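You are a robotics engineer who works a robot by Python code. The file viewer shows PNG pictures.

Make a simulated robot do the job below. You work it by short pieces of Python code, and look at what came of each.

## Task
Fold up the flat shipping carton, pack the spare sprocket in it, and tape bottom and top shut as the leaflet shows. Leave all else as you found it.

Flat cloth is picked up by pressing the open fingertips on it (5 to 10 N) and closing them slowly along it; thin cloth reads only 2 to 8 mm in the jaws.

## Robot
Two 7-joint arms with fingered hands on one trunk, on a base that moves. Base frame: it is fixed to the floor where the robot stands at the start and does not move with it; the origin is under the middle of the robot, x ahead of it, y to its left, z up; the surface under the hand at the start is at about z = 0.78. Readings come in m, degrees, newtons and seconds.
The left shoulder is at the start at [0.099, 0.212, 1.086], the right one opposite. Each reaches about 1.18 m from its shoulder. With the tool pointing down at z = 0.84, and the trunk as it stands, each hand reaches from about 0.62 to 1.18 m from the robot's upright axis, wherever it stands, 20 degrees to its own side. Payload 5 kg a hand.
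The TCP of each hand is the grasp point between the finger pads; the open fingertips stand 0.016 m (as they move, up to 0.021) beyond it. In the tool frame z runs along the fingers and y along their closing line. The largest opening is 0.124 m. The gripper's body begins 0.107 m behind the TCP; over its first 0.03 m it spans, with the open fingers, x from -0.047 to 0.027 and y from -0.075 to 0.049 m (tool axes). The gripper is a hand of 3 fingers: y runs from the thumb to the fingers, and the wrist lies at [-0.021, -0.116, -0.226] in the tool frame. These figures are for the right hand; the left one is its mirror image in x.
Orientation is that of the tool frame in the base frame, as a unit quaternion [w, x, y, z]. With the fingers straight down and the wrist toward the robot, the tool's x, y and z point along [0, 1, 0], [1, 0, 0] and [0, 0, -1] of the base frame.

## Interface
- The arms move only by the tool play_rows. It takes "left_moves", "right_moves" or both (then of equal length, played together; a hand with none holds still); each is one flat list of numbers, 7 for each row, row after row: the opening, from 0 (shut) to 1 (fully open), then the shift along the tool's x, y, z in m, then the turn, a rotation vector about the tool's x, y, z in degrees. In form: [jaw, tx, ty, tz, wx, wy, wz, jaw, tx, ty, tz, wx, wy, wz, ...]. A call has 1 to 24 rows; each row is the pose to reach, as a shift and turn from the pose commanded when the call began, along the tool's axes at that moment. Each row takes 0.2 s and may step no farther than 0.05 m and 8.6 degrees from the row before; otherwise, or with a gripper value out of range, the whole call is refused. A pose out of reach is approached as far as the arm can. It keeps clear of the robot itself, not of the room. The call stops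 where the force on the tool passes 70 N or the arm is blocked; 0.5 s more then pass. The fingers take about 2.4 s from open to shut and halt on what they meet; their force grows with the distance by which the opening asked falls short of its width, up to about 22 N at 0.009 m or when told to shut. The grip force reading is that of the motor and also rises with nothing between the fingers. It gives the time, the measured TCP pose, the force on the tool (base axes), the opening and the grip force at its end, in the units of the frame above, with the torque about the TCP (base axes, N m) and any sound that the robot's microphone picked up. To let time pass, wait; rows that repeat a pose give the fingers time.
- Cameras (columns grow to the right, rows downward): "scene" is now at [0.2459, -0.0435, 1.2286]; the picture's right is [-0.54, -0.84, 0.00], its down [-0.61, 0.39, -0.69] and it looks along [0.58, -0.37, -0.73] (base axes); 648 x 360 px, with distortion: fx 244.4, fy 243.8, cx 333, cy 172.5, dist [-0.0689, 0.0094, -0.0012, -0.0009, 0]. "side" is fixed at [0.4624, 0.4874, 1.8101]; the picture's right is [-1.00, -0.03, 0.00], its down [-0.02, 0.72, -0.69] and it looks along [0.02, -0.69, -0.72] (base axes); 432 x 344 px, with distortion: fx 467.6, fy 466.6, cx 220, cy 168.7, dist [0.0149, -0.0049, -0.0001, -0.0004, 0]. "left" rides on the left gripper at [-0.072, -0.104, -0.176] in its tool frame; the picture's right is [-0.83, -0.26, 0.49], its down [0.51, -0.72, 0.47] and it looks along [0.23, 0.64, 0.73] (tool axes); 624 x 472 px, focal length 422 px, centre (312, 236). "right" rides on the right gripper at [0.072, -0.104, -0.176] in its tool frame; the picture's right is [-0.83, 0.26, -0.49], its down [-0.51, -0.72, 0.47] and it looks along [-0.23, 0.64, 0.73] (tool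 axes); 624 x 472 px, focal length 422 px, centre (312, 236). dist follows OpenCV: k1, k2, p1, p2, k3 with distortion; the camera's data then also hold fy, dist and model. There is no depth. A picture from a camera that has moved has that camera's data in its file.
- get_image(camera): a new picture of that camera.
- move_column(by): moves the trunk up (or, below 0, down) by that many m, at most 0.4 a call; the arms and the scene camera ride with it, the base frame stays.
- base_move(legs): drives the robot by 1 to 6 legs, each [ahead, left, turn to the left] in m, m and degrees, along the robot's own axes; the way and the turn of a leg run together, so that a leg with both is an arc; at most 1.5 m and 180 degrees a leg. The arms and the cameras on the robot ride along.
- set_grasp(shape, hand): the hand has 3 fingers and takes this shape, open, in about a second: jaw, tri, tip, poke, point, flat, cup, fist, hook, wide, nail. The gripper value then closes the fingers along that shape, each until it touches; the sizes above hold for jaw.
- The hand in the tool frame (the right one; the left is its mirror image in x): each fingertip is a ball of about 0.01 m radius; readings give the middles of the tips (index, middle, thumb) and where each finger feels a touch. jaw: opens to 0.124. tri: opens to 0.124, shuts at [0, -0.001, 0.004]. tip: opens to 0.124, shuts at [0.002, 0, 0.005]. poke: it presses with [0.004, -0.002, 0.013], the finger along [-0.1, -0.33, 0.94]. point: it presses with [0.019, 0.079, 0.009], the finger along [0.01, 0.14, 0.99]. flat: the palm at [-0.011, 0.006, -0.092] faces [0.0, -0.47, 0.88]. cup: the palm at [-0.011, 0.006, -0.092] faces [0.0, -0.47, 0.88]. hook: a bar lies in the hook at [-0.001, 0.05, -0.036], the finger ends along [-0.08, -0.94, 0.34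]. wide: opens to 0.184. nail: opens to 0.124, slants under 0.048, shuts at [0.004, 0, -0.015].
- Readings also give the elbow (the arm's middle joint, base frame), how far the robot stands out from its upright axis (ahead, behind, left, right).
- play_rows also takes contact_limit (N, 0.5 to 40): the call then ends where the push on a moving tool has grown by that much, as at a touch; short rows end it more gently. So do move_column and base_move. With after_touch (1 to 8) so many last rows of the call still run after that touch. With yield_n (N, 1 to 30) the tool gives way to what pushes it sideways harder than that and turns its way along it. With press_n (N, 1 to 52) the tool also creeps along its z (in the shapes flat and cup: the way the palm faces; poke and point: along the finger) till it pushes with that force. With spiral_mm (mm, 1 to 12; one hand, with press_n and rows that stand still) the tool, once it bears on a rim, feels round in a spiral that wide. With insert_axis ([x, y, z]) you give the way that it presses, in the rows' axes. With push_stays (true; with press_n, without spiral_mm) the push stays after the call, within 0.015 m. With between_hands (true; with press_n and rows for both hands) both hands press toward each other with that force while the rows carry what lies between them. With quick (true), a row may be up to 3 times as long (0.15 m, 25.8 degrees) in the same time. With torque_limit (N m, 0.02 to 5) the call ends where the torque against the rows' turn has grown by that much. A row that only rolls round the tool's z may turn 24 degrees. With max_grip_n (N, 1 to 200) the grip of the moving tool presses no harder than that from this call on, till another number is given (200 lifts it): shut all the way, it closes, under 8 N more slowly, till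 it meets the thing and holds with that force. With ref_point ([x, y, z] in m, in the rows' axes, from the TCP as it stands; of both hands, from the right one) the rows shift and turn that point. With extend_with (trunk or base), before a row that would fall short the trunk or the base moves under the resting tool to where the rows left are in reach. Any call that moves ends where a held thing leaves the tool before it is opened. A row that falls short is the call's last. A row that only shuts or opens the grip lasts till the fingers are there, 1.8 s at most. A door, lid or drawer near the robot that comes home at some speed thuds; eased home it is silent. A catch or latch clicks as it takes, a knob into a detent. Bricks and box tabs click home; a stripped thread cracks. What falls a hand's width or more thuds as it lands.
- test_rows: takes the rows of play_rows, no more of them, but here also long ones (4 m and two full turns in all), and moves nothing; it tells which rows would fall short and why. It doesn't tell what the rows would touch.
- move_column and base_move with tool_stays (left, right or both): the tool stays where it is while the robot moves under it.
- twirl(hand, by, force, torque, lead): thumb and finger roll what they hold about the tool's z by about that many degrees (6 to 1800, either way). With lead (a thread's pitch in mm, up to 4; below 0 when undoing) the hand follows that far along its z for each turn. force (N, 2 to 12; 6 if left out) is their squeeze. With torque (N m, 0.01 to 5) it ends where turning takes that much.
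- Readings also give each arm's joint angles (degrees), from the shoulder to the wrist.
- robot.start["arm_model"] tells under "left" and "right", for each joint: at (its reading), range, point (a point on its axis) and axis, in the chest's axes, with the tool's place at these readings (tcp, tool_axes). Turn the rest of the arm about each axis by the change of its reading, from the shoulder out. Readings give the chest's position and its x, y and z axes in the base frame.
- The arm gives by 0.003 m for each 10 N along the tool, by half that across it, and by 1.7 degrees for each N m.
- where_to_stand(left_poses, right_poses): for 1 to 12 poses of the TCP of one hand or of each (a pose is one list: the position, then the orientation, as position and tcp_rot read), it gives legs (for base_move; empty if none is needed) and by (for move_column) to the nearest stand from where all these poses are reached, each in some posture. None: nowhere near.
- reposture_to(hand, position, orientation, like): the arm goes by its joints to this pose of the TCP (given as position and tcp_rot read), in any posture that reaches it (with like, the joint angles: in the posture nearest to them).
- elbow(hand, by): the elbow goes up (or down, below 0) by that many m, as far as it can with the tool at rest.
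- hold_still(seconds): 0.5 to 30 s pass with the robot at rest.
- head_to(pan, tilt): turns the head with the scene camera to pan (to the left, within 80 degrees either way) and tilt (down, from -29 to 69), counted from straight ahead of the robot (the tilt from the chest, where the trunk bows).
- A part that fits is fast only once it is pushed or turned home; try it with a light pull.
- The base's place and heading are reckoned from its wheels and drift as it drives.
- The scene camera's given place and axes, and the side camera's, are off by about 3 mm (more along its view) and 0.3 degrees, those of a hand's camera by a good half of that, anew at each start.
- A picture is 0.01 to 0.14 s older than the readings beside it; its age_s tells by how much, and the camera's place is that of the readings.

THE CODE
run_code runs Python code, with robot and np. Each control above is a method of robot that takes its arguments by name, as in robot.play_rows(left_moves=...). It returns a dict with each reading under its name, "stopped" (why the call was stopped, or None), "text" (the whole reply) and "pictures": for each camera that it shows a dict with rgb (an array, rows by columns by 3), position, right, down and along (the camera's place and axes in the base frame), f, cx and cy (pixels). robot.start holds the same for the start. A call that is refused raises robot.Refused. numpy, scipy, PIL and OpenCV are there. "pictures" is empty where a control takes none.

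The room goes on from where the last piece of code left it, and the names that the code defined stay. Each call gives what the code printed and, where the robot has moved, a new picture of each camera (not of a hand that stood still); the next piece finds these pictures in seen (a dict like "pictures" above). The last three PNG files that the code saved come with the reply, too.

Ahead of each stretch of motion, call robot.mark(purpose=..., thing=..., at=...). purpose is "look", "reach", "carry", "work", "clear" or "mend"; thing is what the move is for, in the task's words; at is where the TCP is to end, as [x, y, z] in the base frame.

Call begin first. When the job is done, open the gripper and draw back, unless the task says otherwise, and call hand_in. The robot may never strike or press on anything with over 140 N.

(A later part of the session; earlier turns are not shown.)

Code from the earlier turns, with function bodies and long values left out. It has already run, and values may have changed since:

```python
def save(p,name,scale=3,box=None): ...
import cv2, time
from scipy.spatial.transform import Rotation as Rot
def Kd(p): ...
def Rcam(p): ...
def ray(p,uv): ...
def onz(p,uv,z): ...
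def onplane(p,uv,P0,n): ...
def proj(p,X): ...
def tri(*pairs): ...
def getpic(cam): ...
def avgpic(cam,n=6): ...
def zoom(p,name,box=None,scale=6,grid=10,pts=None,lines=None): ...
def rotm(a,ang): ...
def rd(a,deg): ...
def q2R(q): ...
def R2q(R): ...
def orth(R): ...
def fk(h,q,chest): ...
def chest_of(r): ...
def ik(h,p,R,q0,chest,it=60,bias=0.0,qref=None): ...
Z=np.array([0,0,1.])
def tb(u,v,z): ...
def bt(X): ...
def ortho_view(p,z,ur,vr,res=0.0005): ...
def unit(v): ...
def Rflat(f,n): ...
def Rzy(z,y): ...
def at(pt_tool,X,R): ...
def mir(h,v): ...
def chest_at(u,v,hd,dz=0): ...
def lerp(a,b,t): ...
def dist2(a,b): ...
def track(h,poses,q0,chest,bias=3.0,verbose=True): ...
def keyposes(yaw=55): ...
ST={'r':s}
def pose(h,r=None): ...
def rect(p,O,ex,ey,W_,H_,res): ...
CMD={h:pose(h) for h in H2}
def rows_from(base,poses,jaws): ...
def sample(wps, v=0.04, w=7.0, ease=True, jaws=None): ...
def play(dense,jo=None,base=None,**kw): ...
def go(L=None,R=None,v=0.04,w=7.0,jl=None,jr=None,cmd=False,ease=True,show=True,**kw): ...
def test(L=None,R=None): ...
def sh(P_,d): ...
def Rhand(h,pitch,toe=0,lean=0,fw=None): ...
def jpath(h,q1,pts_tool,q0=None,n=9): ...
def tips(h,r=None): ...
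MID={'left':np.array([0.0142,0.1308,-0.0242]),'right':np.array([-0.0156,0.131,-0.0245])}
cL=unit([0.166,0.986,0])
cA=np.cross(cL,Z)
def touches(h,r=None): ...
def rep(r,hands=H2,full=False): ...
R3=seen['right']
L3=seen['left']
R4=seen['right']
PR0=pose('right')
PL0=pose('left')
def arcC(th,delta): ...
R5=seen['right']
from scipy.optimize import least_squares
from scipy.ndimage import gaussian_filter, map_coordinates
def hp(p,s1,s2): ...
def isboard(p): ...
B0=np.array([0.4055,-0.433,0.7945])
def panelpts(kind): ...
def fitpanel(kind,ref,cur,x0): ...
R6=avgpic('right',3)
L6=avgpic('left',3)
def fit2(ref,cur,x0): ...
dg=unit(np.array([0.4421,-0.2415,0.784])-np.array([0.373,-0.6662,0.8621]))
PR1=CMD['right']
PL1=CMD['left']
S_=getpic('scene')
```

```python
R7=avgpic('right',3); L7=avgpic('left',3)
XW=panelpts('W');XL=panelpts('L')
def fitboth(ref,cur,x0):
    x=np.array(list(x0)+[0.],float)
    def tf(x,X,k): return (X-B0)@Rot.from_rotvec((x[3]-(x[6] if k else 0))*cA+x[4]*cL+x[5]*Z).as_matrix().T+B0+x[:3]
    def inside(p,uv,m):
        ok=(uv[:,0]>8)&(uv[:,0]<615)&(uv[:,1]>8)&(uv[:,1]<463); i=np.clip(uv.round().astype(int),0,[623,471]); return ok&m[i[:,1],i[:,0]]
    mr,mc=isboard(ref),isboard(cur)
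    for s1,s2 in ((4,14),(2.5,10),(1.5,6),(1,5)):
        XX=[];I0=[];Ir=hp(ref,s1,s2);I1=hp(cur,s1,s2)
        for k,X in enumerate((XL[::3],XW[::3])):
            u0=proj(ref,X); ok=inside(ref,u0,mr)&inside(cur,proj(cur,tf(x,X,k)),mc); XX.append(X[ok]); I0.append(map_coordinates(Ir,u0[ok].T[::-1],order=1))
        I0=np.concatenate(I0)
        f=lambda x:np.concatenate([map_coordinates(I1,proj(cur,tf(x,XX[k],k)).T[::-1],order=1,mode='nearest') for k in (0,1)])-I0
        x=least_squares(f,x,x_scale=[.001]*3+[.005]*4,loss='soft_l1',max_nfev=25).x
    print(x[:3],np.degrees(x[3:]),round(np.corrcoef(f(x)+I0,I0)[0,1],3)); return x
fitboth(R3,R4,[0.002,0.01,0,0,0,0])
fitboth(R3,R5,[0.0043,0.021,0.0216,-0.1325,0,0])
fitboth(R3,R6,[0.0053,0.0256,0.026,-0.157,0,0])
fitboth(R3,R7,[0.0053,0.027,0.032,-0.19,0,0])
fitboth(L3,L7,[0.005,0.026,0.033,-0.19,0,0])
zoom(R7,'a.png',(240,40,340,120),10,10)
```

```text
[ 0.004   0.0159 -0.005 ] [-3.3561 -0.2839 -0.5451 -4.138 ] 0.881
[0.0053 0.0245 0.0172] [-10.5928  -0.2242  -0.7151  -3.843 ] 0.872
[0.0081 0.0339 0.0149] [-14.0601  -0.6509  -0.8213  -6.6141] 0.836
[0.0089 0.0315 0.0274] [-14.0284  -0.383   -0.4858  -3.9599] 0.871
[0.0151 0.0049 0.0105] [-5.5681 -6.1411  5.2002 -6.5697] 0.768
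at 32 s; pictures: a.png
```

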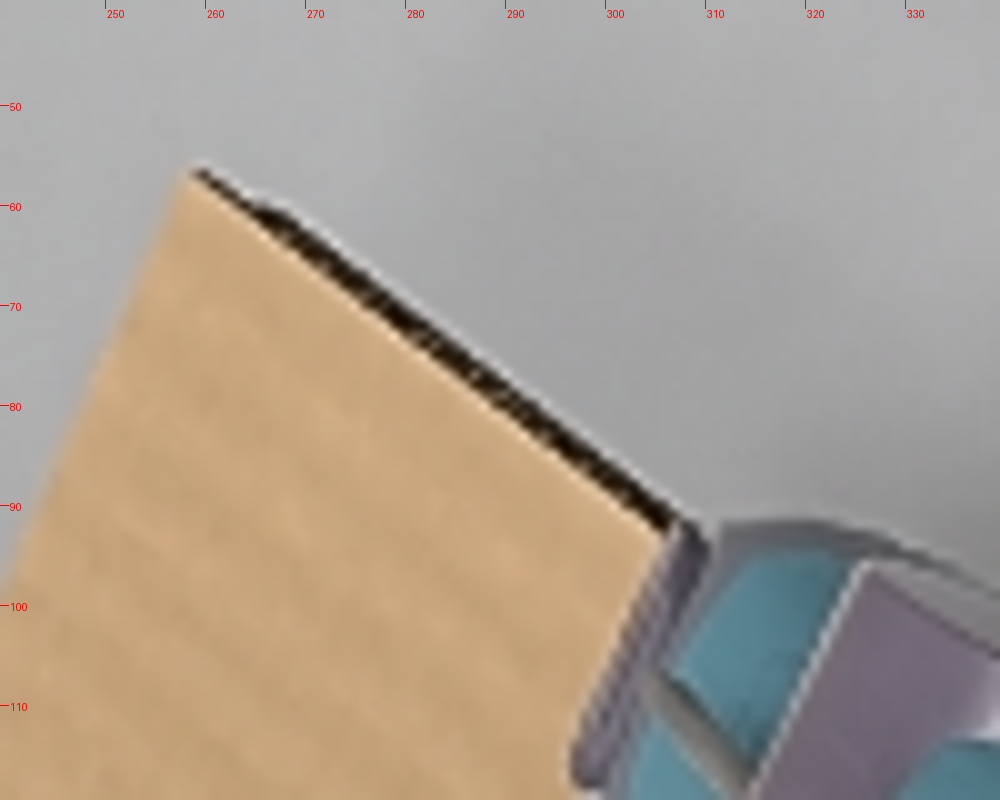

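```python
def isboard(p):
    c=p['rgb'].astype(float); m=(c[...,0]>c[...,2]*1.35)&(c[...,0]<c[...,1]*1.5)
    m=cv2.morphologyEx(m.astype(np.uint8),cv2.MORPH_CLOSE,np.ones((9,9),np.uint8))
    return cv2.erode(m,np.ones((25,25),np.uint8))>0
def fitboth(ref,cur,x0):
    x=np.array(list(x0)+[0.],float)
    def tf(x,X,k): return (X-B0)@Rot.from_rotvec((x[3]-(x[6] if k else 0))*cA+x[4]*cL+x[5]*Z).as_matrix().T+B0+x[:3]
    def inside(p,uv,m):
        ok=(uv[:,0]>8)&(uv[:,0]<615)&(uv[:,1]>8)&(uv[:,1]<463); i=np.clip(uv.round().astype(int),0,[623,471]); return ok&m[i[:,1],i[:,0]]
    mr,mc=isboard(ref),isboard(cur)
    for s1,s2 in ((1.8,5),(1,4)):
        XX=[];I0=[];Ir=hp(ref,s1,s2);I1=hp(cur,s1,s2)
        for k,X in enumerate((XL[::3],XW[::3])):
            u0=proj(ref,X); ok=inside(ref,u0,mr)&inside(cur,proj(cur,tf(x,X,k)),mc); XX.append(X[ok]); I0.append(map_coordinates(Ir,u0[ok].T[::-1],order=1))
        I0=np.concatenate(I0)
        f=lambda x:np.concatenate([map_coordinates(I1,proj(cur,tf(x,XX[k],k)).T[::-1],order=1,mode='nearest') for k in (0,1)])-I0
        x=least_squares(f,x,x_scale=[.001]*3+[.005]*4,loss='soft_l1',max_nfev=25).x
    print(x[:3],np.degrees(x[3:]),round(np.corrcoef(f(x)+I0,I0)[0,1],3)); return x
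fitboth(R3,R4,[0.003,0.011,0,0,0,-0.005])
fitboth(R3,R5,[0.0043,0.021,0.0216,-0.1325,0,-0.006])
fitboth(R3,R6,[0.0053,0.0256,0.026,-0.157,0,-0.003])
fitboth(R3,R7,[0.0055,0.027,0.032,-0.19,0,0])
fitboth(L3,L7,[0.005,0.026,0.033,-0.19,0,0]);
```

```text
[ 0.0027  0.0113 -0.0002] [ 0.0693  0.0369 -0.1916  0.0406] 0.988
[0.0042 0.0208 0.0217] [-7.5104  0.1159 -0.3377 -0.1493] 0.981
[0.0052 0.0252 0.0259] [-8.9783  0.0005 -0.1114 -0.119 ] 0.984
[0.0079 0.0281 0.0321] [-10.8099   0.0139  -0.0736  -0.126 ] 0.983
[0.0061 0.0277 0.0341] [-10.7737   0.1066  -0.134    0.2264] 0.923
at 32 s; pictures: none, as the robot has not moved
```

```python
robot.mark(purpose='mend',thing='flat shipping carton: lay it down again',at=[float(x) for x in PR0[0]])
go(R=[sh(PR0,arcC(20,0.008)),sh(PR0,arcC(10,0.003)),sh(PR0,arcC(3,0.0)),sh(PR0,arcC(3,-0.012))],L=[sh(PL0,-Z*0.001),PL0,PL0,sh(PL0,Z*0.006)],v=0.012,cmd=True)
print(tips('left')[1],tips('right')[1])
S8=avgpic('scene',3); zoom(S8,'b.png',(240,160,440,260),7)
```

```text
l t=34.3 p [0.3556, -0.3107, 0.8889] F [0.9, 7.2, 0.4] M [0.64, -0.04, 0.47] w 0.0 g 0.1 q [ 30  40 -16 122  47 -57 112]
   touch [None, array([ 0.4327, -0.2655,  0.7925]), None]
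r t=34.3 p [0.3364, -0.6249, 0.8944] F [-1.3, -6.3, -1.0] M [-0.69, 0.14, -0.31] w 0.1192 g 0.1 q [ 52  53 -34 112  66 -61 117]
   touch [None, array([ 0.3647, -0.6999,  0.7922]), None]
[ 0.4295 -0.265   0.8033] [ 0.3632 -0.7058  0.793 ]
at 34 s; pictures: scene, right, left, side, b.png
```

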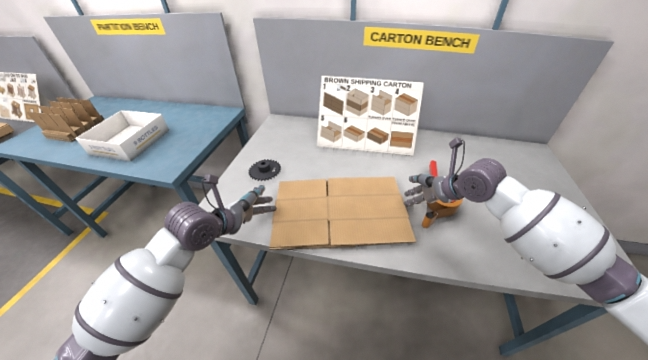

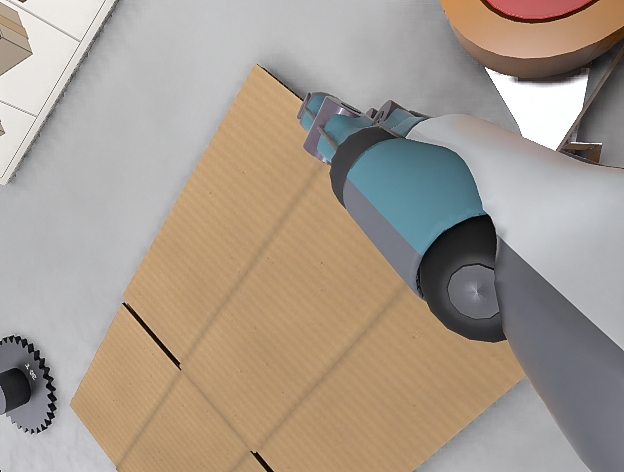

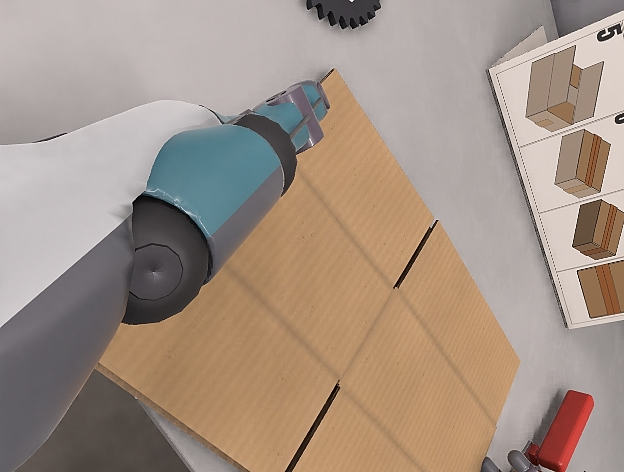

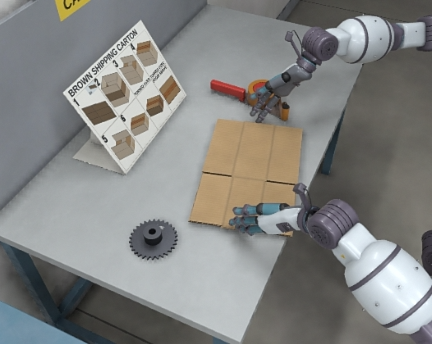

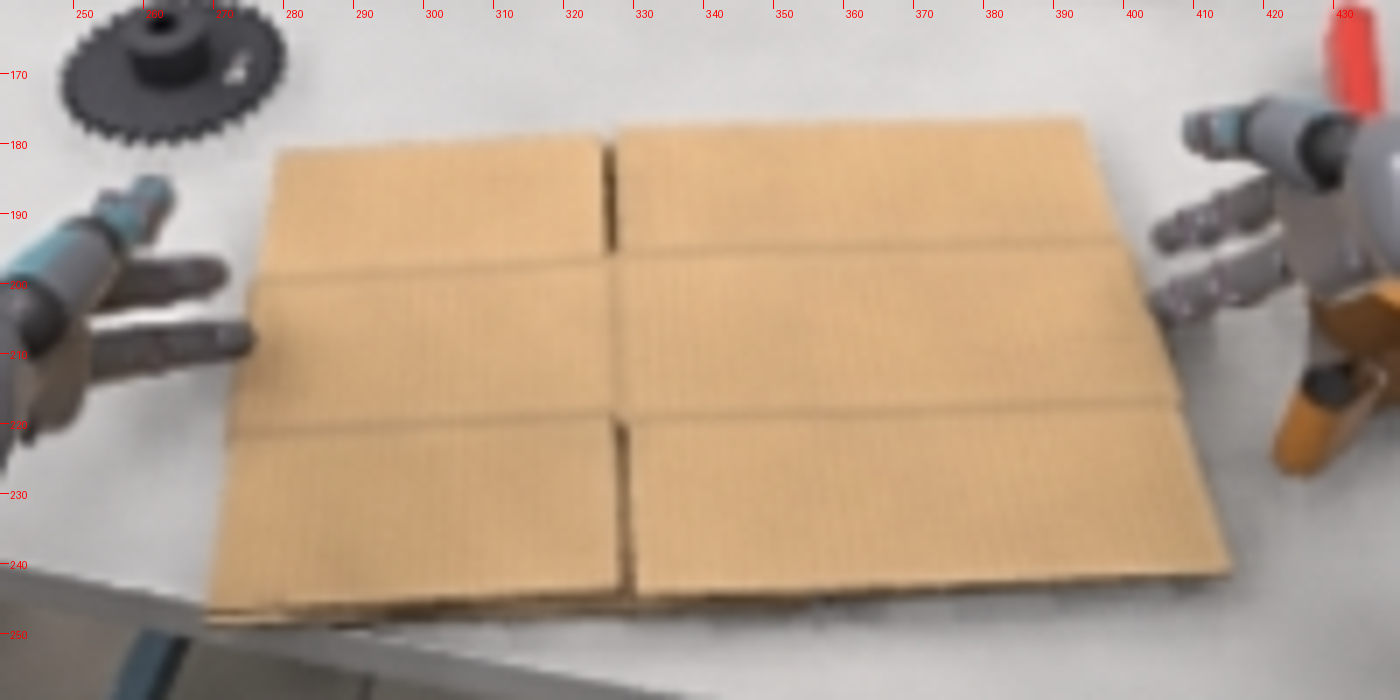

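```python
print(ST['r']['left_fingertips'],ST['r']['right_fingertips'])
R8=avgpic('right',3); L8=avgpic('left',3)
for dz in (0.002,0.006):
    fitboth(R3,R8,[-0.001,-0.004,dz,0.01,0,0]); fitboth(L3,L8,[-0.001,-0.004,dz,0.01,0,0])
a=np.hstack([L3['rgb'][330:472,80:340],L8['rgb'][330:472,80:340]])
zoom(a,'a.png',None,3.5,0)
```

```text
[[-0.0151, 0.115, -0.0251], [0.0147, 0.1204, -0.0127], [-0.0511, 0.0686, -0.0584]] [[0.0164, 0.1179, -0.0307], [-0.0164, 0.1297, -0.0215], [0.0517, 0.0689, -0.0586]]
[-0.0049 -0.0042  0.0067] [1.493  0.0373 0.7293 1.5752] 0.99
[-0.0047 -0.0044  0.0062] [ 1.3571 -0.059   0.6216  1.6223] 0.99
[-0.0049 -0.0042  0.0067] [1.493  0.0374 0.7293 1.5749] 0.99
[-0.0047 -0.0044  0.0062] [ 1.3572 -0.0591  0.6217  1.6223] 0.99
at 34 s; pictures: a.png
```

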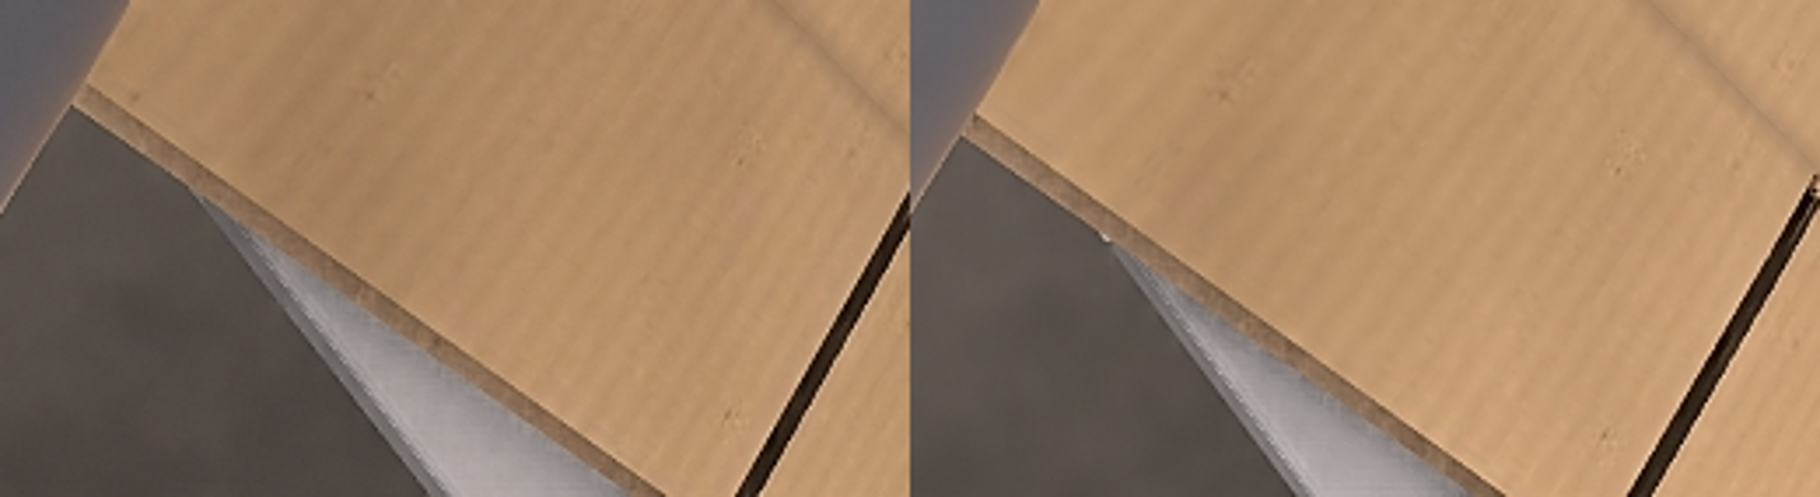

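```python
robot.mark(purpose='work',thing='flat shipping carton: open it into a sleeve',at=[0.33,-0.45,1.1])
PL2=CMD['left']; PR2=CMD['right']
def arcA(al,dr=0.0):
    a=np.radians(al); a0=np.radians(1.6)
    return 0.258*((np.cos(a)-np.cos(a0))*cL+(np.sin(a)-np.sin(a0))*Z)+dr*(np.cos(a)*cL+np.sin(a)*Z)
go(L=[sh(PL2,arcA(al)) for al in (6,12,18)],R=[PR2]*3,v=0.012,cmd=True)
print(tips('left')[1],tips('right')[1],ST['r']['left_fingertips'][1],ST['r']['right_fingertips'][1])
S_=getpic('scene'); zoom(S_,'b.png',(230,120,470,270),5)
```

```text
l t=36.3 p [0.3549, -0.3246, 0.962] F [0.1, -1.1, 0.9] M [0.01, 0.0, -0.03] w 0.0 g 0.1 q [ 35  40 -15 126  50 -64 116]
r t=36.3 p [0.3376, -0.621, 0.8942] F [-0.1, -0.9, 0.9] M [-0.07, -0.01, 0.0] w 0.1192 g 0.0 q [ 51  53 -34 112  67 -60 116]
   touch [None, array([ 0.3653, -0.7043,  0.7794]), None]
[ 0.4334 -0.2746  0.8714] [ 0.366  -0.7027  0.791 ] [0.0152, 0.1276, -0.0189] [-0.0156, 0.1315, -0.0244]
at 36 s; pictures: scene, right, left, side, b.png
```

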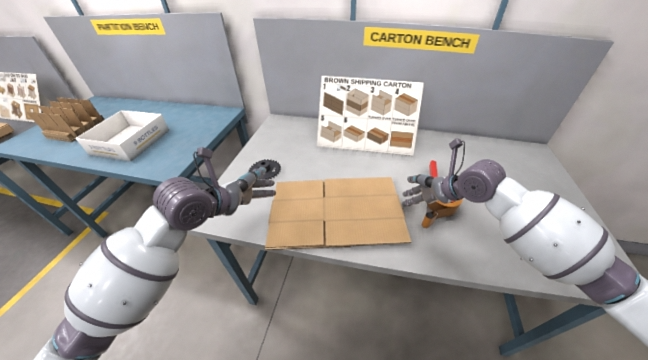

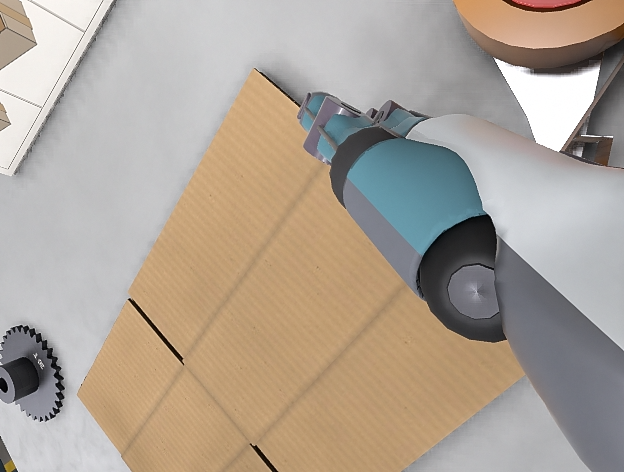

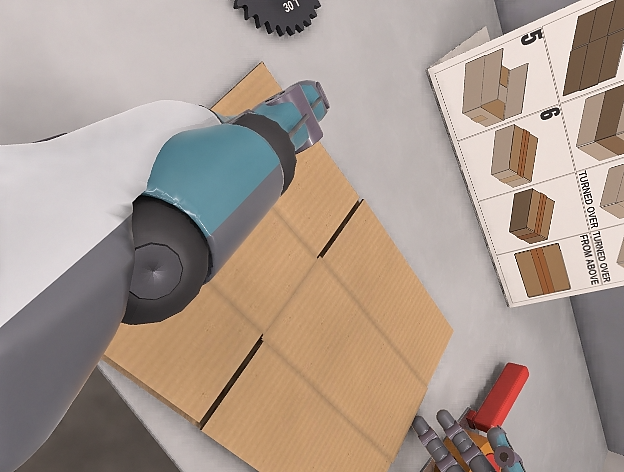

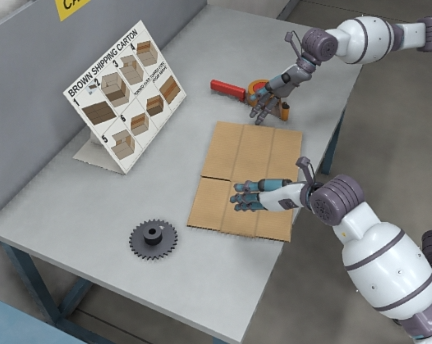

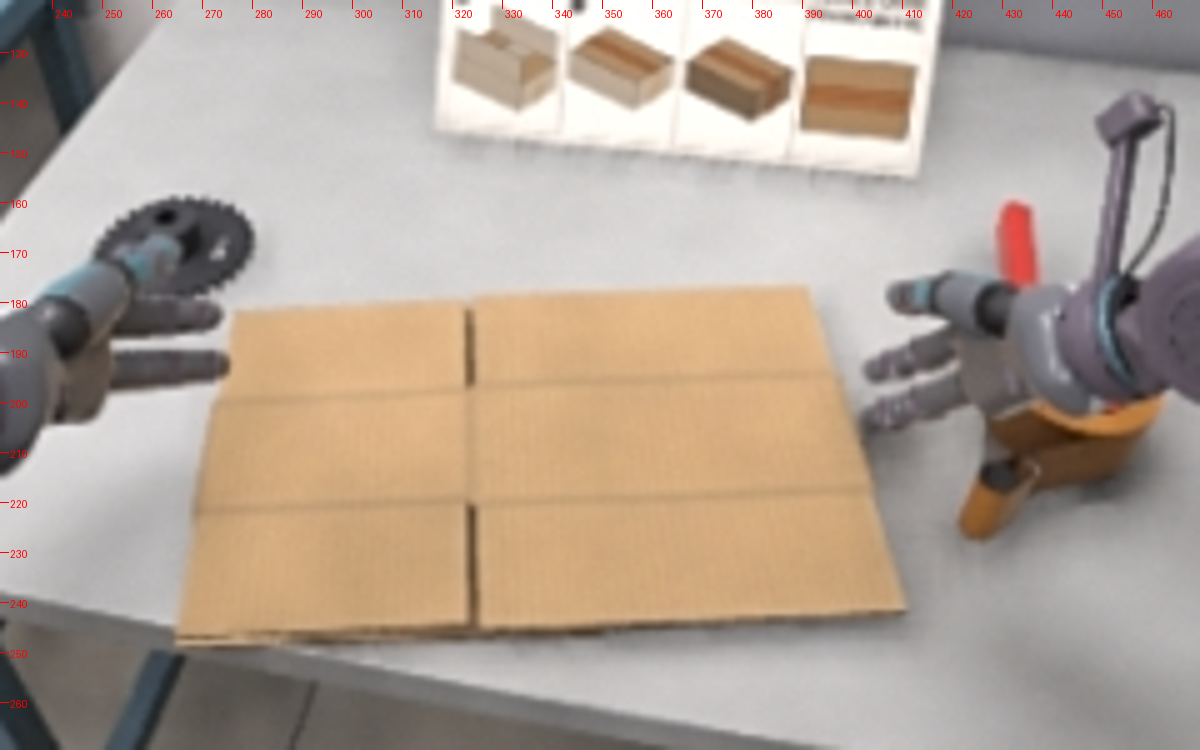

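```python
R9=seen['right']; L9=seen['left']
x=fitboth(R3,R9,[-0.001,0.007,0,0,0,0]); 
Ci=np.array([0.3659,-0.6954,0]);Ai=np.array([0.4355,-0.262,0])
mv=lambda X,x:(X-B0*[1,1,0])@rd(Z,np.degrees(x[5])).T+B0*[1,1,0]+x[:3]*[1,1,0]
C1=mv(Ci,x);A1=mv(Ai,x);print(A1,C1)
print('right tip rel C',(tips('right')[1]-C1)@cL,(tips('right')[1]-C1)@cA)
S9=avgpic('scene',3)
zoom(S9,'a.png',(380,170,440,250),12,10,pts=[C1+Z*0.7945+cA*0.05,C1+Z*0.7945-cA*0.05,tips('right')[1],tips('right')[0]])
```

```text
[0.0001 0.0098 0.0009] [ 0.0633 -0.0239  0.129   0.0044] 0.988
[ 0.4353 -0.2521  0.    ] [ 0.3666 -0.6857  0.    ]
right tip rel C -0.016887042342784243 0.0021528183550348842
at 36 s; pictures: a.png
```

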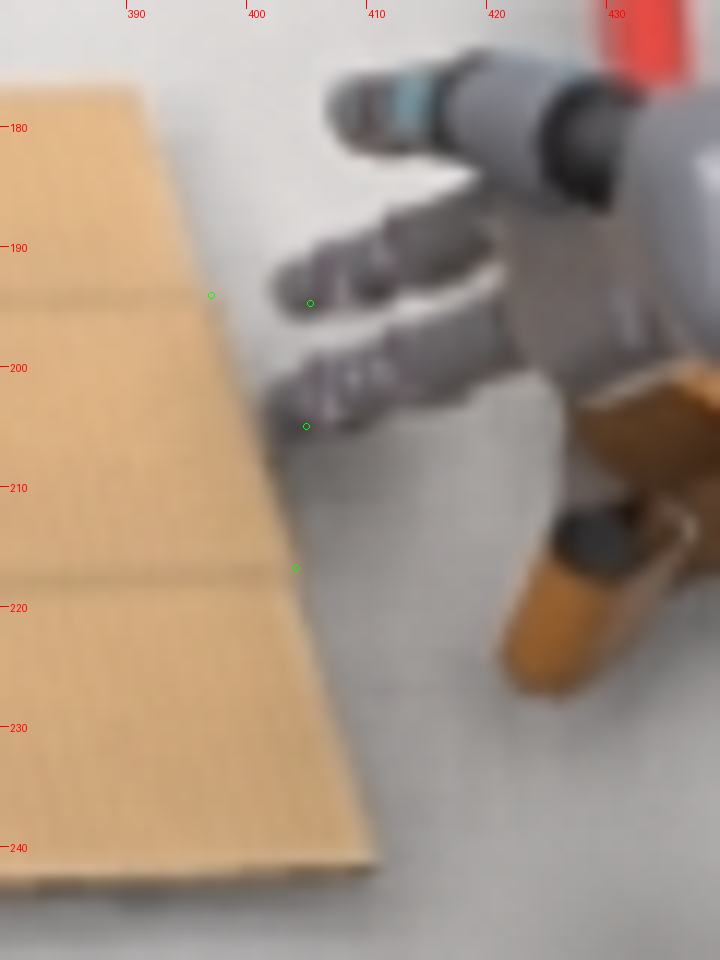

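```python
RR1=Rhand('right',68,18); RL1=Rhand('left',45,8)
robot.mark(purpose='mend',thing='flat shipping carton: take both folds again',at=[0.355,-0.62,0.90])
tr=tips('right')[1]
go(R=[at(MID['right'],tr+Z*0.014,lerp(pose('right'),(tr,RR1),0.4)[1]),at(MID['right'],C1-cL*0.004+Z*0.812,RR1),at(MID['right'],C1-cL*0.0025+Z*0.806,RR1),at(MID['right'],C1-cL*0.0025+Z*0.7955,RR1)],
   L=[at(MID['left'],A1+cL*0.005+Z*0.85,RL1),at(MID['left'],A1+cL*0.018+Z*0.815,RL1),at(MID['left'],A1+cL*0.018+Z*0.80,RL1),at(MID['left'],A1+cL*0.018+Z*0.7955,RL1)],v=0.012,w=4)
print(tips('left')[1],tips('right')[1],ST['r']['left_fingertips'][1],ST['r']['right_fingertips'][1])
fitboth(R3,getpic('right'),[0,0.01,0.004,0.04,0,0]);
```

```text
l t=38.6 p [0.3568, -0.2897, 0.8866] F [-1.3, -0.1, 0.1] M [0.0, 0.0, 0.01] w 0.0 g 0.1 q [ 28  42 -13 121  52 -54 108]
r t=38.6 p [0.3418, -0.6368, 0.9187] F [0.5, -1.0, 0.7] M [-0.1, -0.03, -0.03] w 0.1192 g 0.1 q [ 53  51 -31 102  90 -64 103]
   touch [None, array([ 0.3658, -0.687 ,  0.7881]), None]
[ 0.435  -0.2392  0.7954] [ 0.3661 -0.6886  0.7968] [0.0157, 0.1278, -0.0201] [-0.0156, 0.1315, -0.0244]
[0.0006 0.0084 0.0024] [ 1.8811 -0.0245  0.028  -0.4032] 0.968
at 39 s; pictures: scene, right, left, side
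```

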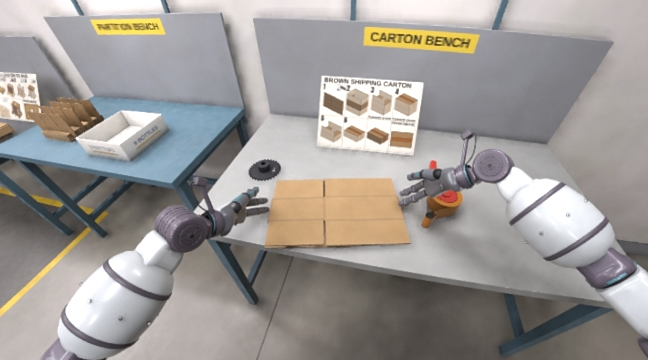

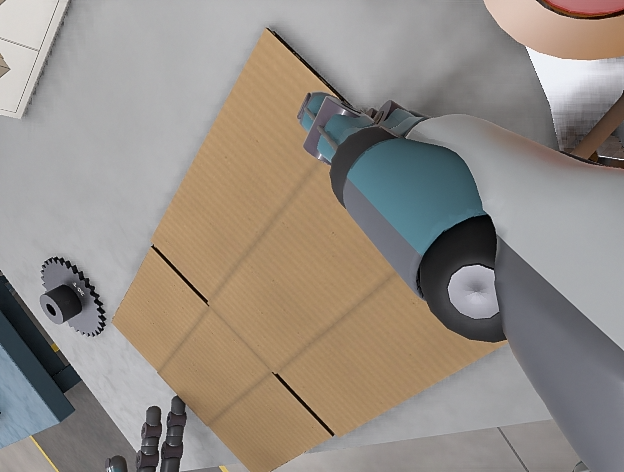

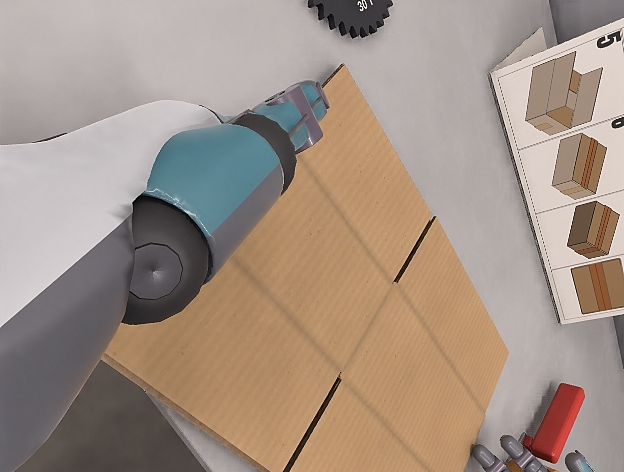

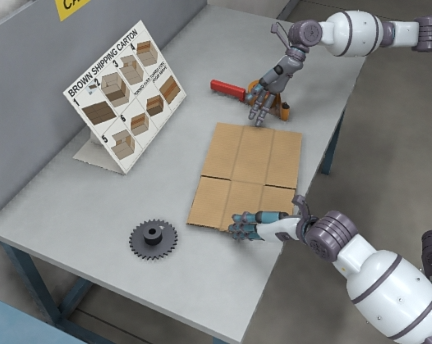

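```python
robot.mark(purpose='work',thing='flat shipping carton: open it into a sleeve',at=[0.33,-0.45,1.1])
P=pose('left')
go(L=[sh(P,-Z*0.0022-cL*0.002),sh(P,-Z*0.0022-cL*0.026)],v=0.002,contact_limit=5.0,ease=False)
rep(ST['r'],('right',))
print(tips('left')[1],tips('right')[1],ST['r']['left_fingertips'][1],ST['r']['right_fingertips'][1])
fitboth(R3,getpic('right'),[0,0.004,0.003,0.035,0,0]);
```

```text
STOPPED: stopped in row 14 (left hand): the force on the tool changed by as much as was asked; the commanded pose now lies on the row's line, as far along as the tool got
l t=42.1 p [0.3505, -0.3103, 0.8842] F [0.0, 3.9, 0.8] M [0.33, -0.05, 0.28] w 0.0 g 0.1 q [ 28  39 -15 122  48 -56 110]
   touch [None, array([ 0.4286, -0.2618,  0.7936]), None]
STOPPED: stopped in row 14 (left hand): the force on the tool changed by as much as was asked; the commanded pose now lies on the row's line, as far along as the tool got
r t=42.1 p [0.3412, -0.6399, 0.9184] F [-0.1, -3.3, 1.2] M [-0.51, 0.08, -0.11] w 0.1192 g 0.0 q [ 54  52 -31 103  89 -64 104]
   touch [None, array([ 0.3691, -0.698 ,  0.7871]), None]
[ 0.4298 -0.2548  0.7931] [ 0.3642 -0.6974  0.7968] [0.0153, 0.1301, -0.0227] [-0.0169, 0.1328, -0.0263]
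[-0.0015  0.0013  0.0002] [-1.2768 -0.1238  0.2259 -4.1091] 0.866
at 42 s; pictures: scene, right, left, side
```

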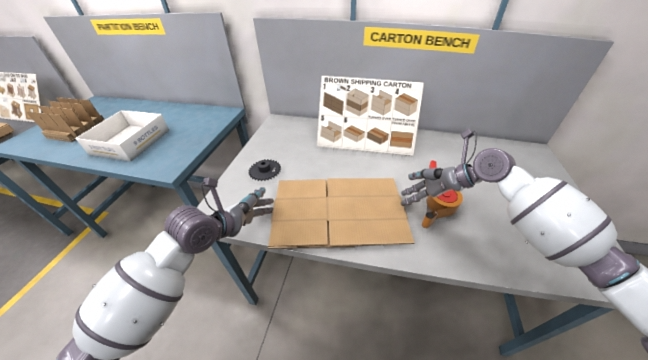

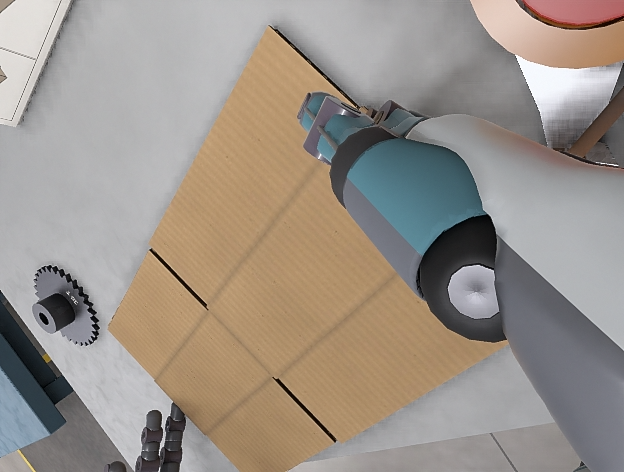

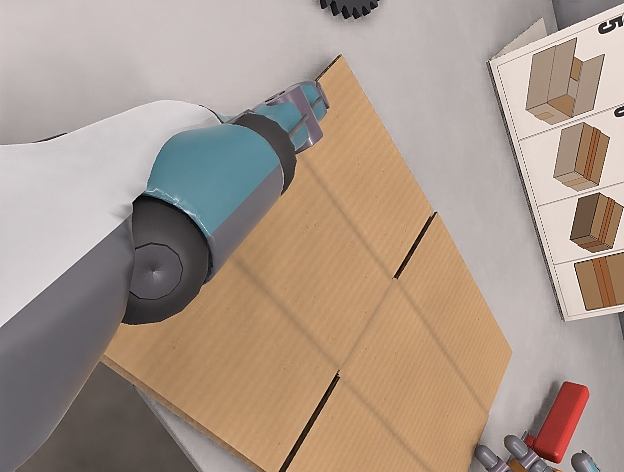

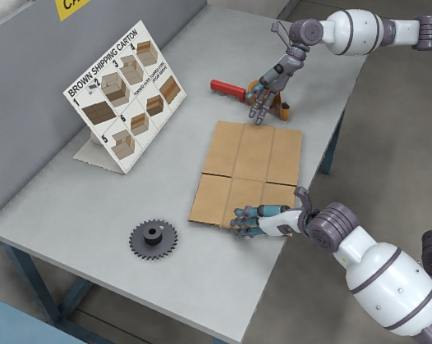

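```python
PL2=pose('left'); PR2=pose('right')
go(L=[sh(PL2,-cL*0.005+Z*0.006),sh(PL2,-cL*0.011+Z*0.028)],R=[sh(PR2,cL*0.003+Z*0.001),sh(PR2,cL*0.007+Z*0.002)],v=0.005,ease=False)
print(tips('left')[1],tips('right')[1],ST['r']['left_fingertips'][1],ST['r']['right_fingertips'][1])
S_=getpic('scene'); zoom(S_,'b.png',(240,150,440,260),6)
```

```text
l t=44.0 p [0.3511, -0.3182, 0.9122] F [0.8, 8.2, 1.0] M [0.79, -0.13, 0.58] w 0.0 g 0.1 q [ 31  39 -15 124  47 -60 113]
   touch [None, array([ 0.4317, -0.2653,  0.8212]), None]
r t=44.0 p [0.3423, -0.6367, 0.9187] F [-1.2, -9.6, -0.7] M [-1.07, 0.2, -0.28] w 0.1192 g 0.0 q [ 54  52 -32 103  87 -65 106]
   touch [None, array([ 0.37  , -0.7007,  0.788 ]), None]
[ 0.4323 -0.259   0.8216] [ 0.3659 -0.6979  0.798 ] [0.0146, 0.1321, -0.0251] [-0.0145, 0.1338, -0.0275]
at 44 s; pictures: scene, right, left, side, b.png
```

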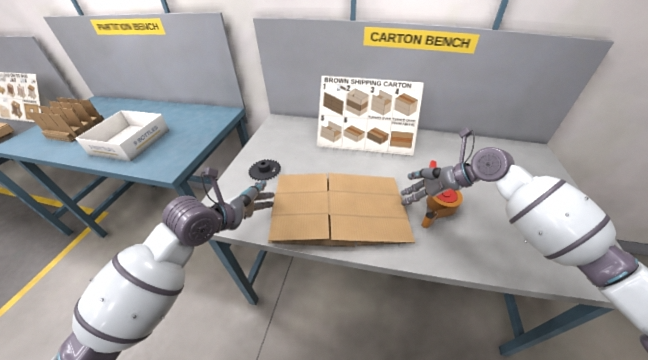

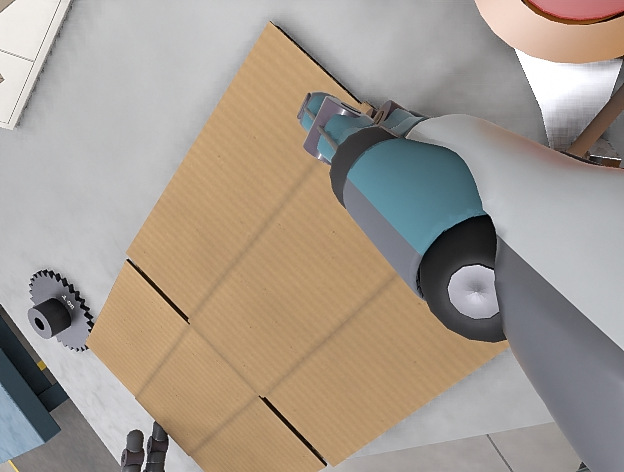

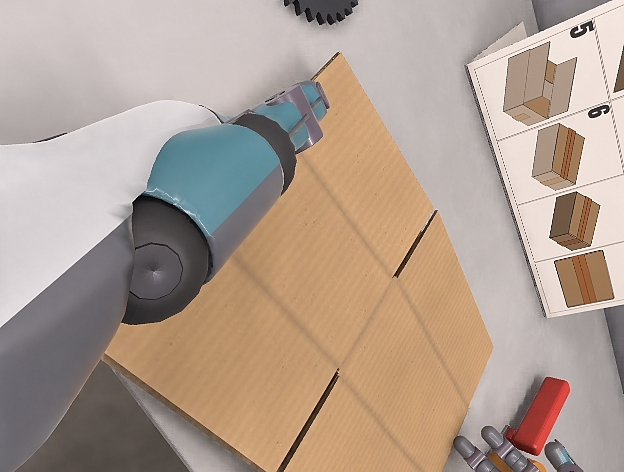

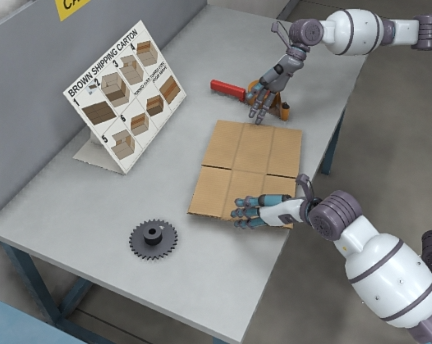

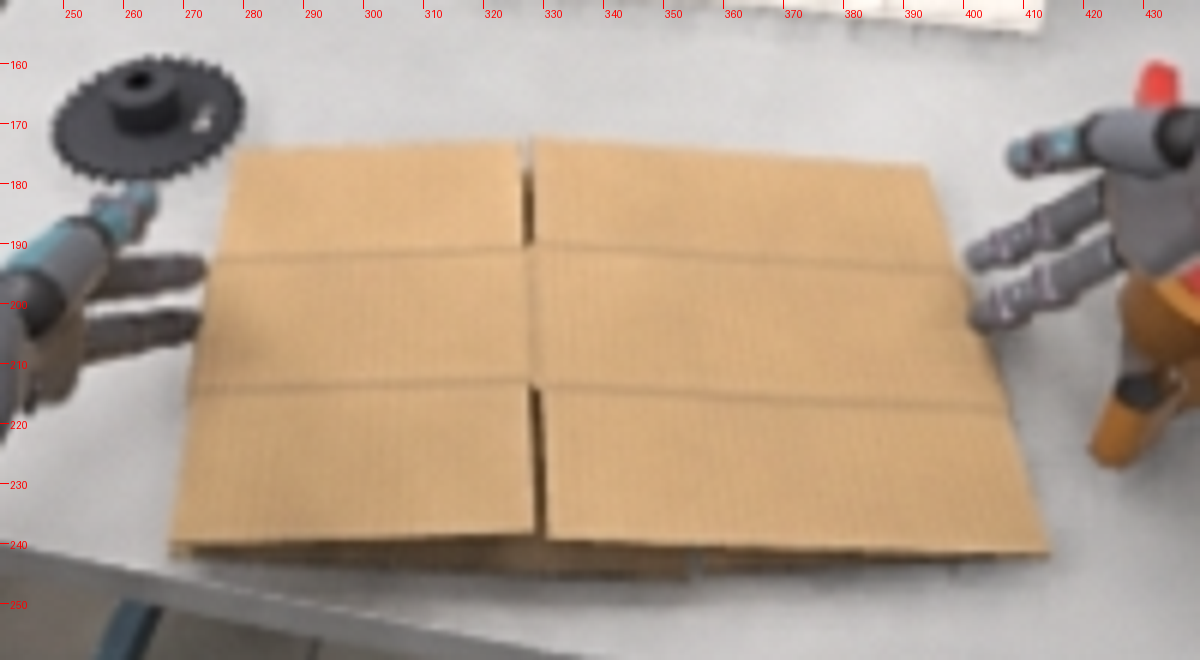

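```python
PL3=CMD['left']; PR3=CMD['right']
def arcA(al,dr=0.0,al0=8.5):
    a=np.radians(al); a0=np.radians(al0)
    return 0.258*((np.cos(a)-np.cos(a0))*cL+(np.sin(a)-np.sin(a0))*Z)+dr*(np.cos(a)*cL+np.sin(a)*Z)
go(L=[sh(PL3,arcA(al,dr)) for al,dr in ((15,0),(25,0.001),(35,0.003),(45,0.004))],R=[PR3,PR3,sh(PR3,-Z*0.001),sh(PR3,-Z*0.002)],v=0.018,cmd=True)
print(tips('left')[1],tips('right')[1],ST['r']['left_fingertips'][1],ST['r']['right_fingertips'][1])
```

```text
l t=46.8 p [0.3367, -0.3892, 1.0591] F [0.4, 1.8, 0.0] M [0.21, -0.07, 0.13] w 0.0 g 0.1 q [ 48  34 -19 132  46 -78 126]
   touch [array([ 0.4283, -0.3427,  0.9936]), array([ 0.4014, -0.3346,  0.9874]), None]
r t=46.8 p [0.3423, -0.6325, 0.919] F [-1.2, -2.3, 2.5] M [-0.42, 0.05, -0.1] w 0.1192 g 0.0 q [ 54  51 -32 103  88 -64 105]
   touch [None, array([ 0.3667, -0.6701,  0.7973]), None]
[ 0.4128 -0.3395  0.9682] [ 0.3667 -0.6732  0.8084] [0.0171, 0.126, -0.0193] [-0.0139, 0.119, -0.0117]
at 47 s; pictures: scene, right, left, side
```

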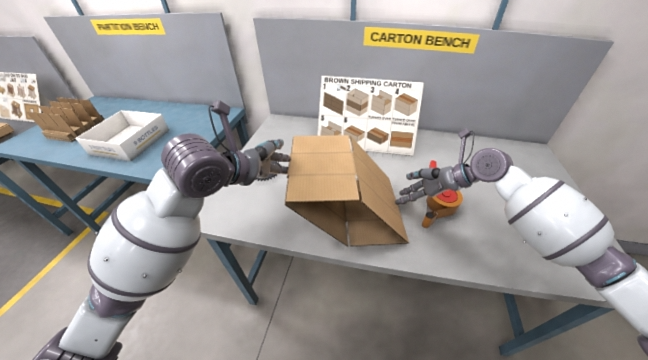

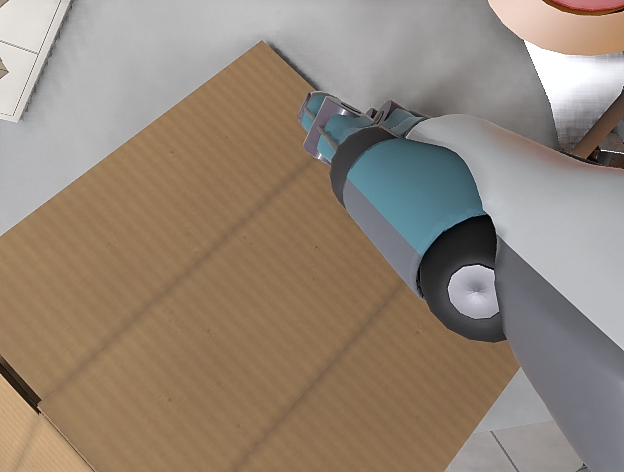

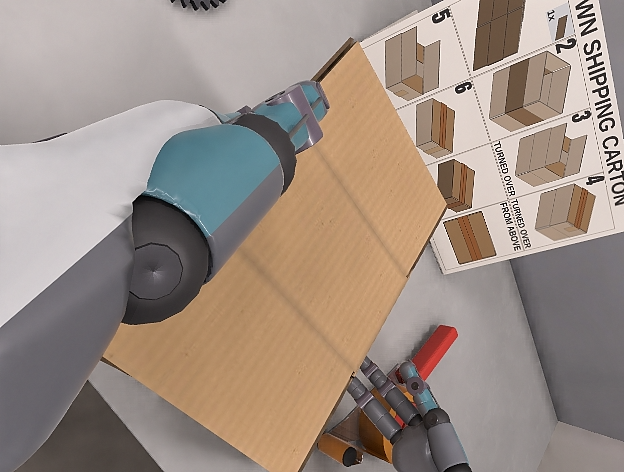

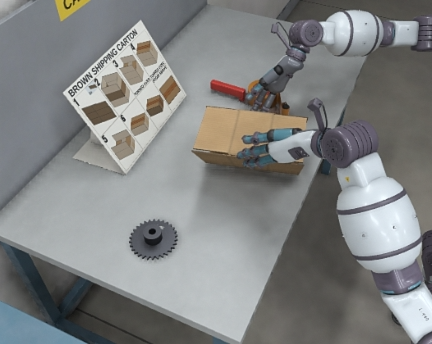

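```python
r=ST['r']; print(r['left_touch'])
refL=np.mean([x for x in r['left_touch'] if x is not None],0); 
PL4=pose('left'); PR4=pose('right'); Acur=PL4[0]+PL4[1]@refL; print(refL,Acur)
al0=53.5
def Aat(al,slide): return Acur+arcA(al,0,al0)+cL*slide
refR=MID['right']; Rc=PR4[0]+PR4[1]@refR
def Rat(slide,pitch,toe,lean,dz=0): return at(refR,Rc+cL*slide+Z*dz,Rhand('right',pitch,toe,lean))
Lw=[at(refL,Aat(al,sl)+d,Rhand('left',p,t,ln)) for al,sl,p,t,ln,d in ((65,0.025,34,9,-15,-Z*0.001),(78,0.055,22,10,-30,-Z*0.003),(90,0.08,12,12,-42,-Z*0.004))]
Rw=[Rat(0.027,66,18,3),Rat(0.059,63,18,8),Rat(0.085,60,18,14)]
L115=at(refL,Aat(115,0.08),Rhand('left',10,12,-50))
_=track('left',Lw+[L115],r['left_joint angles'],chest_of(r)); test(Lw+[L115],Rw+[Rat(0.085,60,18,25)])
```

```text
[[-0.0121, 0.1194, -0.021], [0.012, 0.1062, -0.0297], None]
[-0.      0.1128 -0.0254] [ 0.4149 -0.3386  0.9905]
l [ 52.  33. -28. 136.  32. -82. 121.] err 0.000 elbow [-0.37 -0.09  0.91] wrist [-0.13 -0.35  1.18]
l [ 55.  34. -38. 137.  20. -83. 111.] err 0.000 elbow [-0.35 -0.09  0.92] wrist [-0.14 -0.39  1.17]
l [ 57.  35. -44. 137.  16. -80. 101.] err 0.000 elbow [-0.35 -0.08  0.93] wrist [-0.15 -0.41  1.15]
l [ 62.  22. -55. 129.   4. -89.  97.] err 0.000 elbow [-0.28 -0.18  0.91] wrist [-0.12 -0.53  1.13]
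every row is in reach
left fingertips at the last pose, as now bent (base frame): [[0.39, -0.528, 1.032], [0.4, -0.507, 1.006], [0.34, -0.544, 1.071]]
right fingertips at the last pose, as now bent (base frame): [[0.398, -0.62, 0.822], [0.379, -0.593, 0.811], [0.395, -0.664, 0.871]]
at 47 s; pictures: scene, side
```

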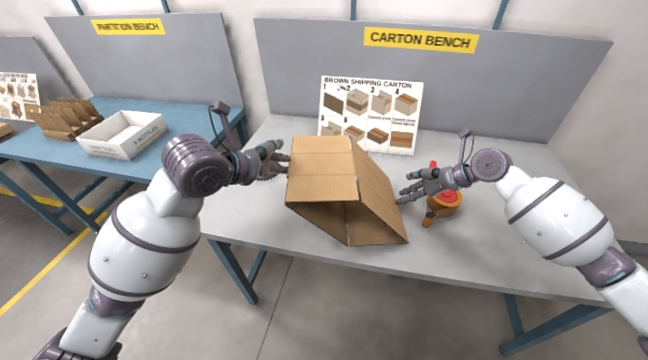

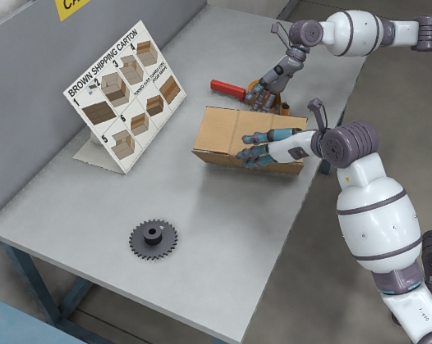

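```python
go(L=Lw,R=Rw,v=0.018,w=5)
print(tips('left')[:2],tips('right')[1],ST['r']['left_fingertips'][1],ST['r']['right_fingertips'][1])
S_=getpic('scene'); zoom(S_,'b.png',(240,90,440,270),5)
```

```text
l t=49.9 p [0.2969, -0.4488, 1.0178] F [0.2, 1.3, 1.7] M [0.09, -0.14, 0.12] w 0.0 g 0.0 q [ 58  36 -45 136  16 -80 102]
   touch [array([ 0.4097, -0.4166,  1.0476]), array([ 0.4187, -0.4045,  1.0278]), None]
r t=49.9 p [0.3357, -0.5772, 0.924] F [-1.1, -1.4, -0.3] M [-0.11, 0.04, -0.03] w 0.1192 g 0.0 q [ 44  46 -26 104  96 -53  95]
   touch [None, array([ 0.3812, -0.5909,  0.8005]), None]
[[ 0.4103 -0.417   1.0555]
 [ 0.4193 -0.3984  1.0275]] [ 0.3794 -0.599   0.8003] [0.0157, 0.1298, -0.0229] [-0.0161, 0.13, -0.0228]
at 50 s; pictures: scene, right, left, side, b.png
```

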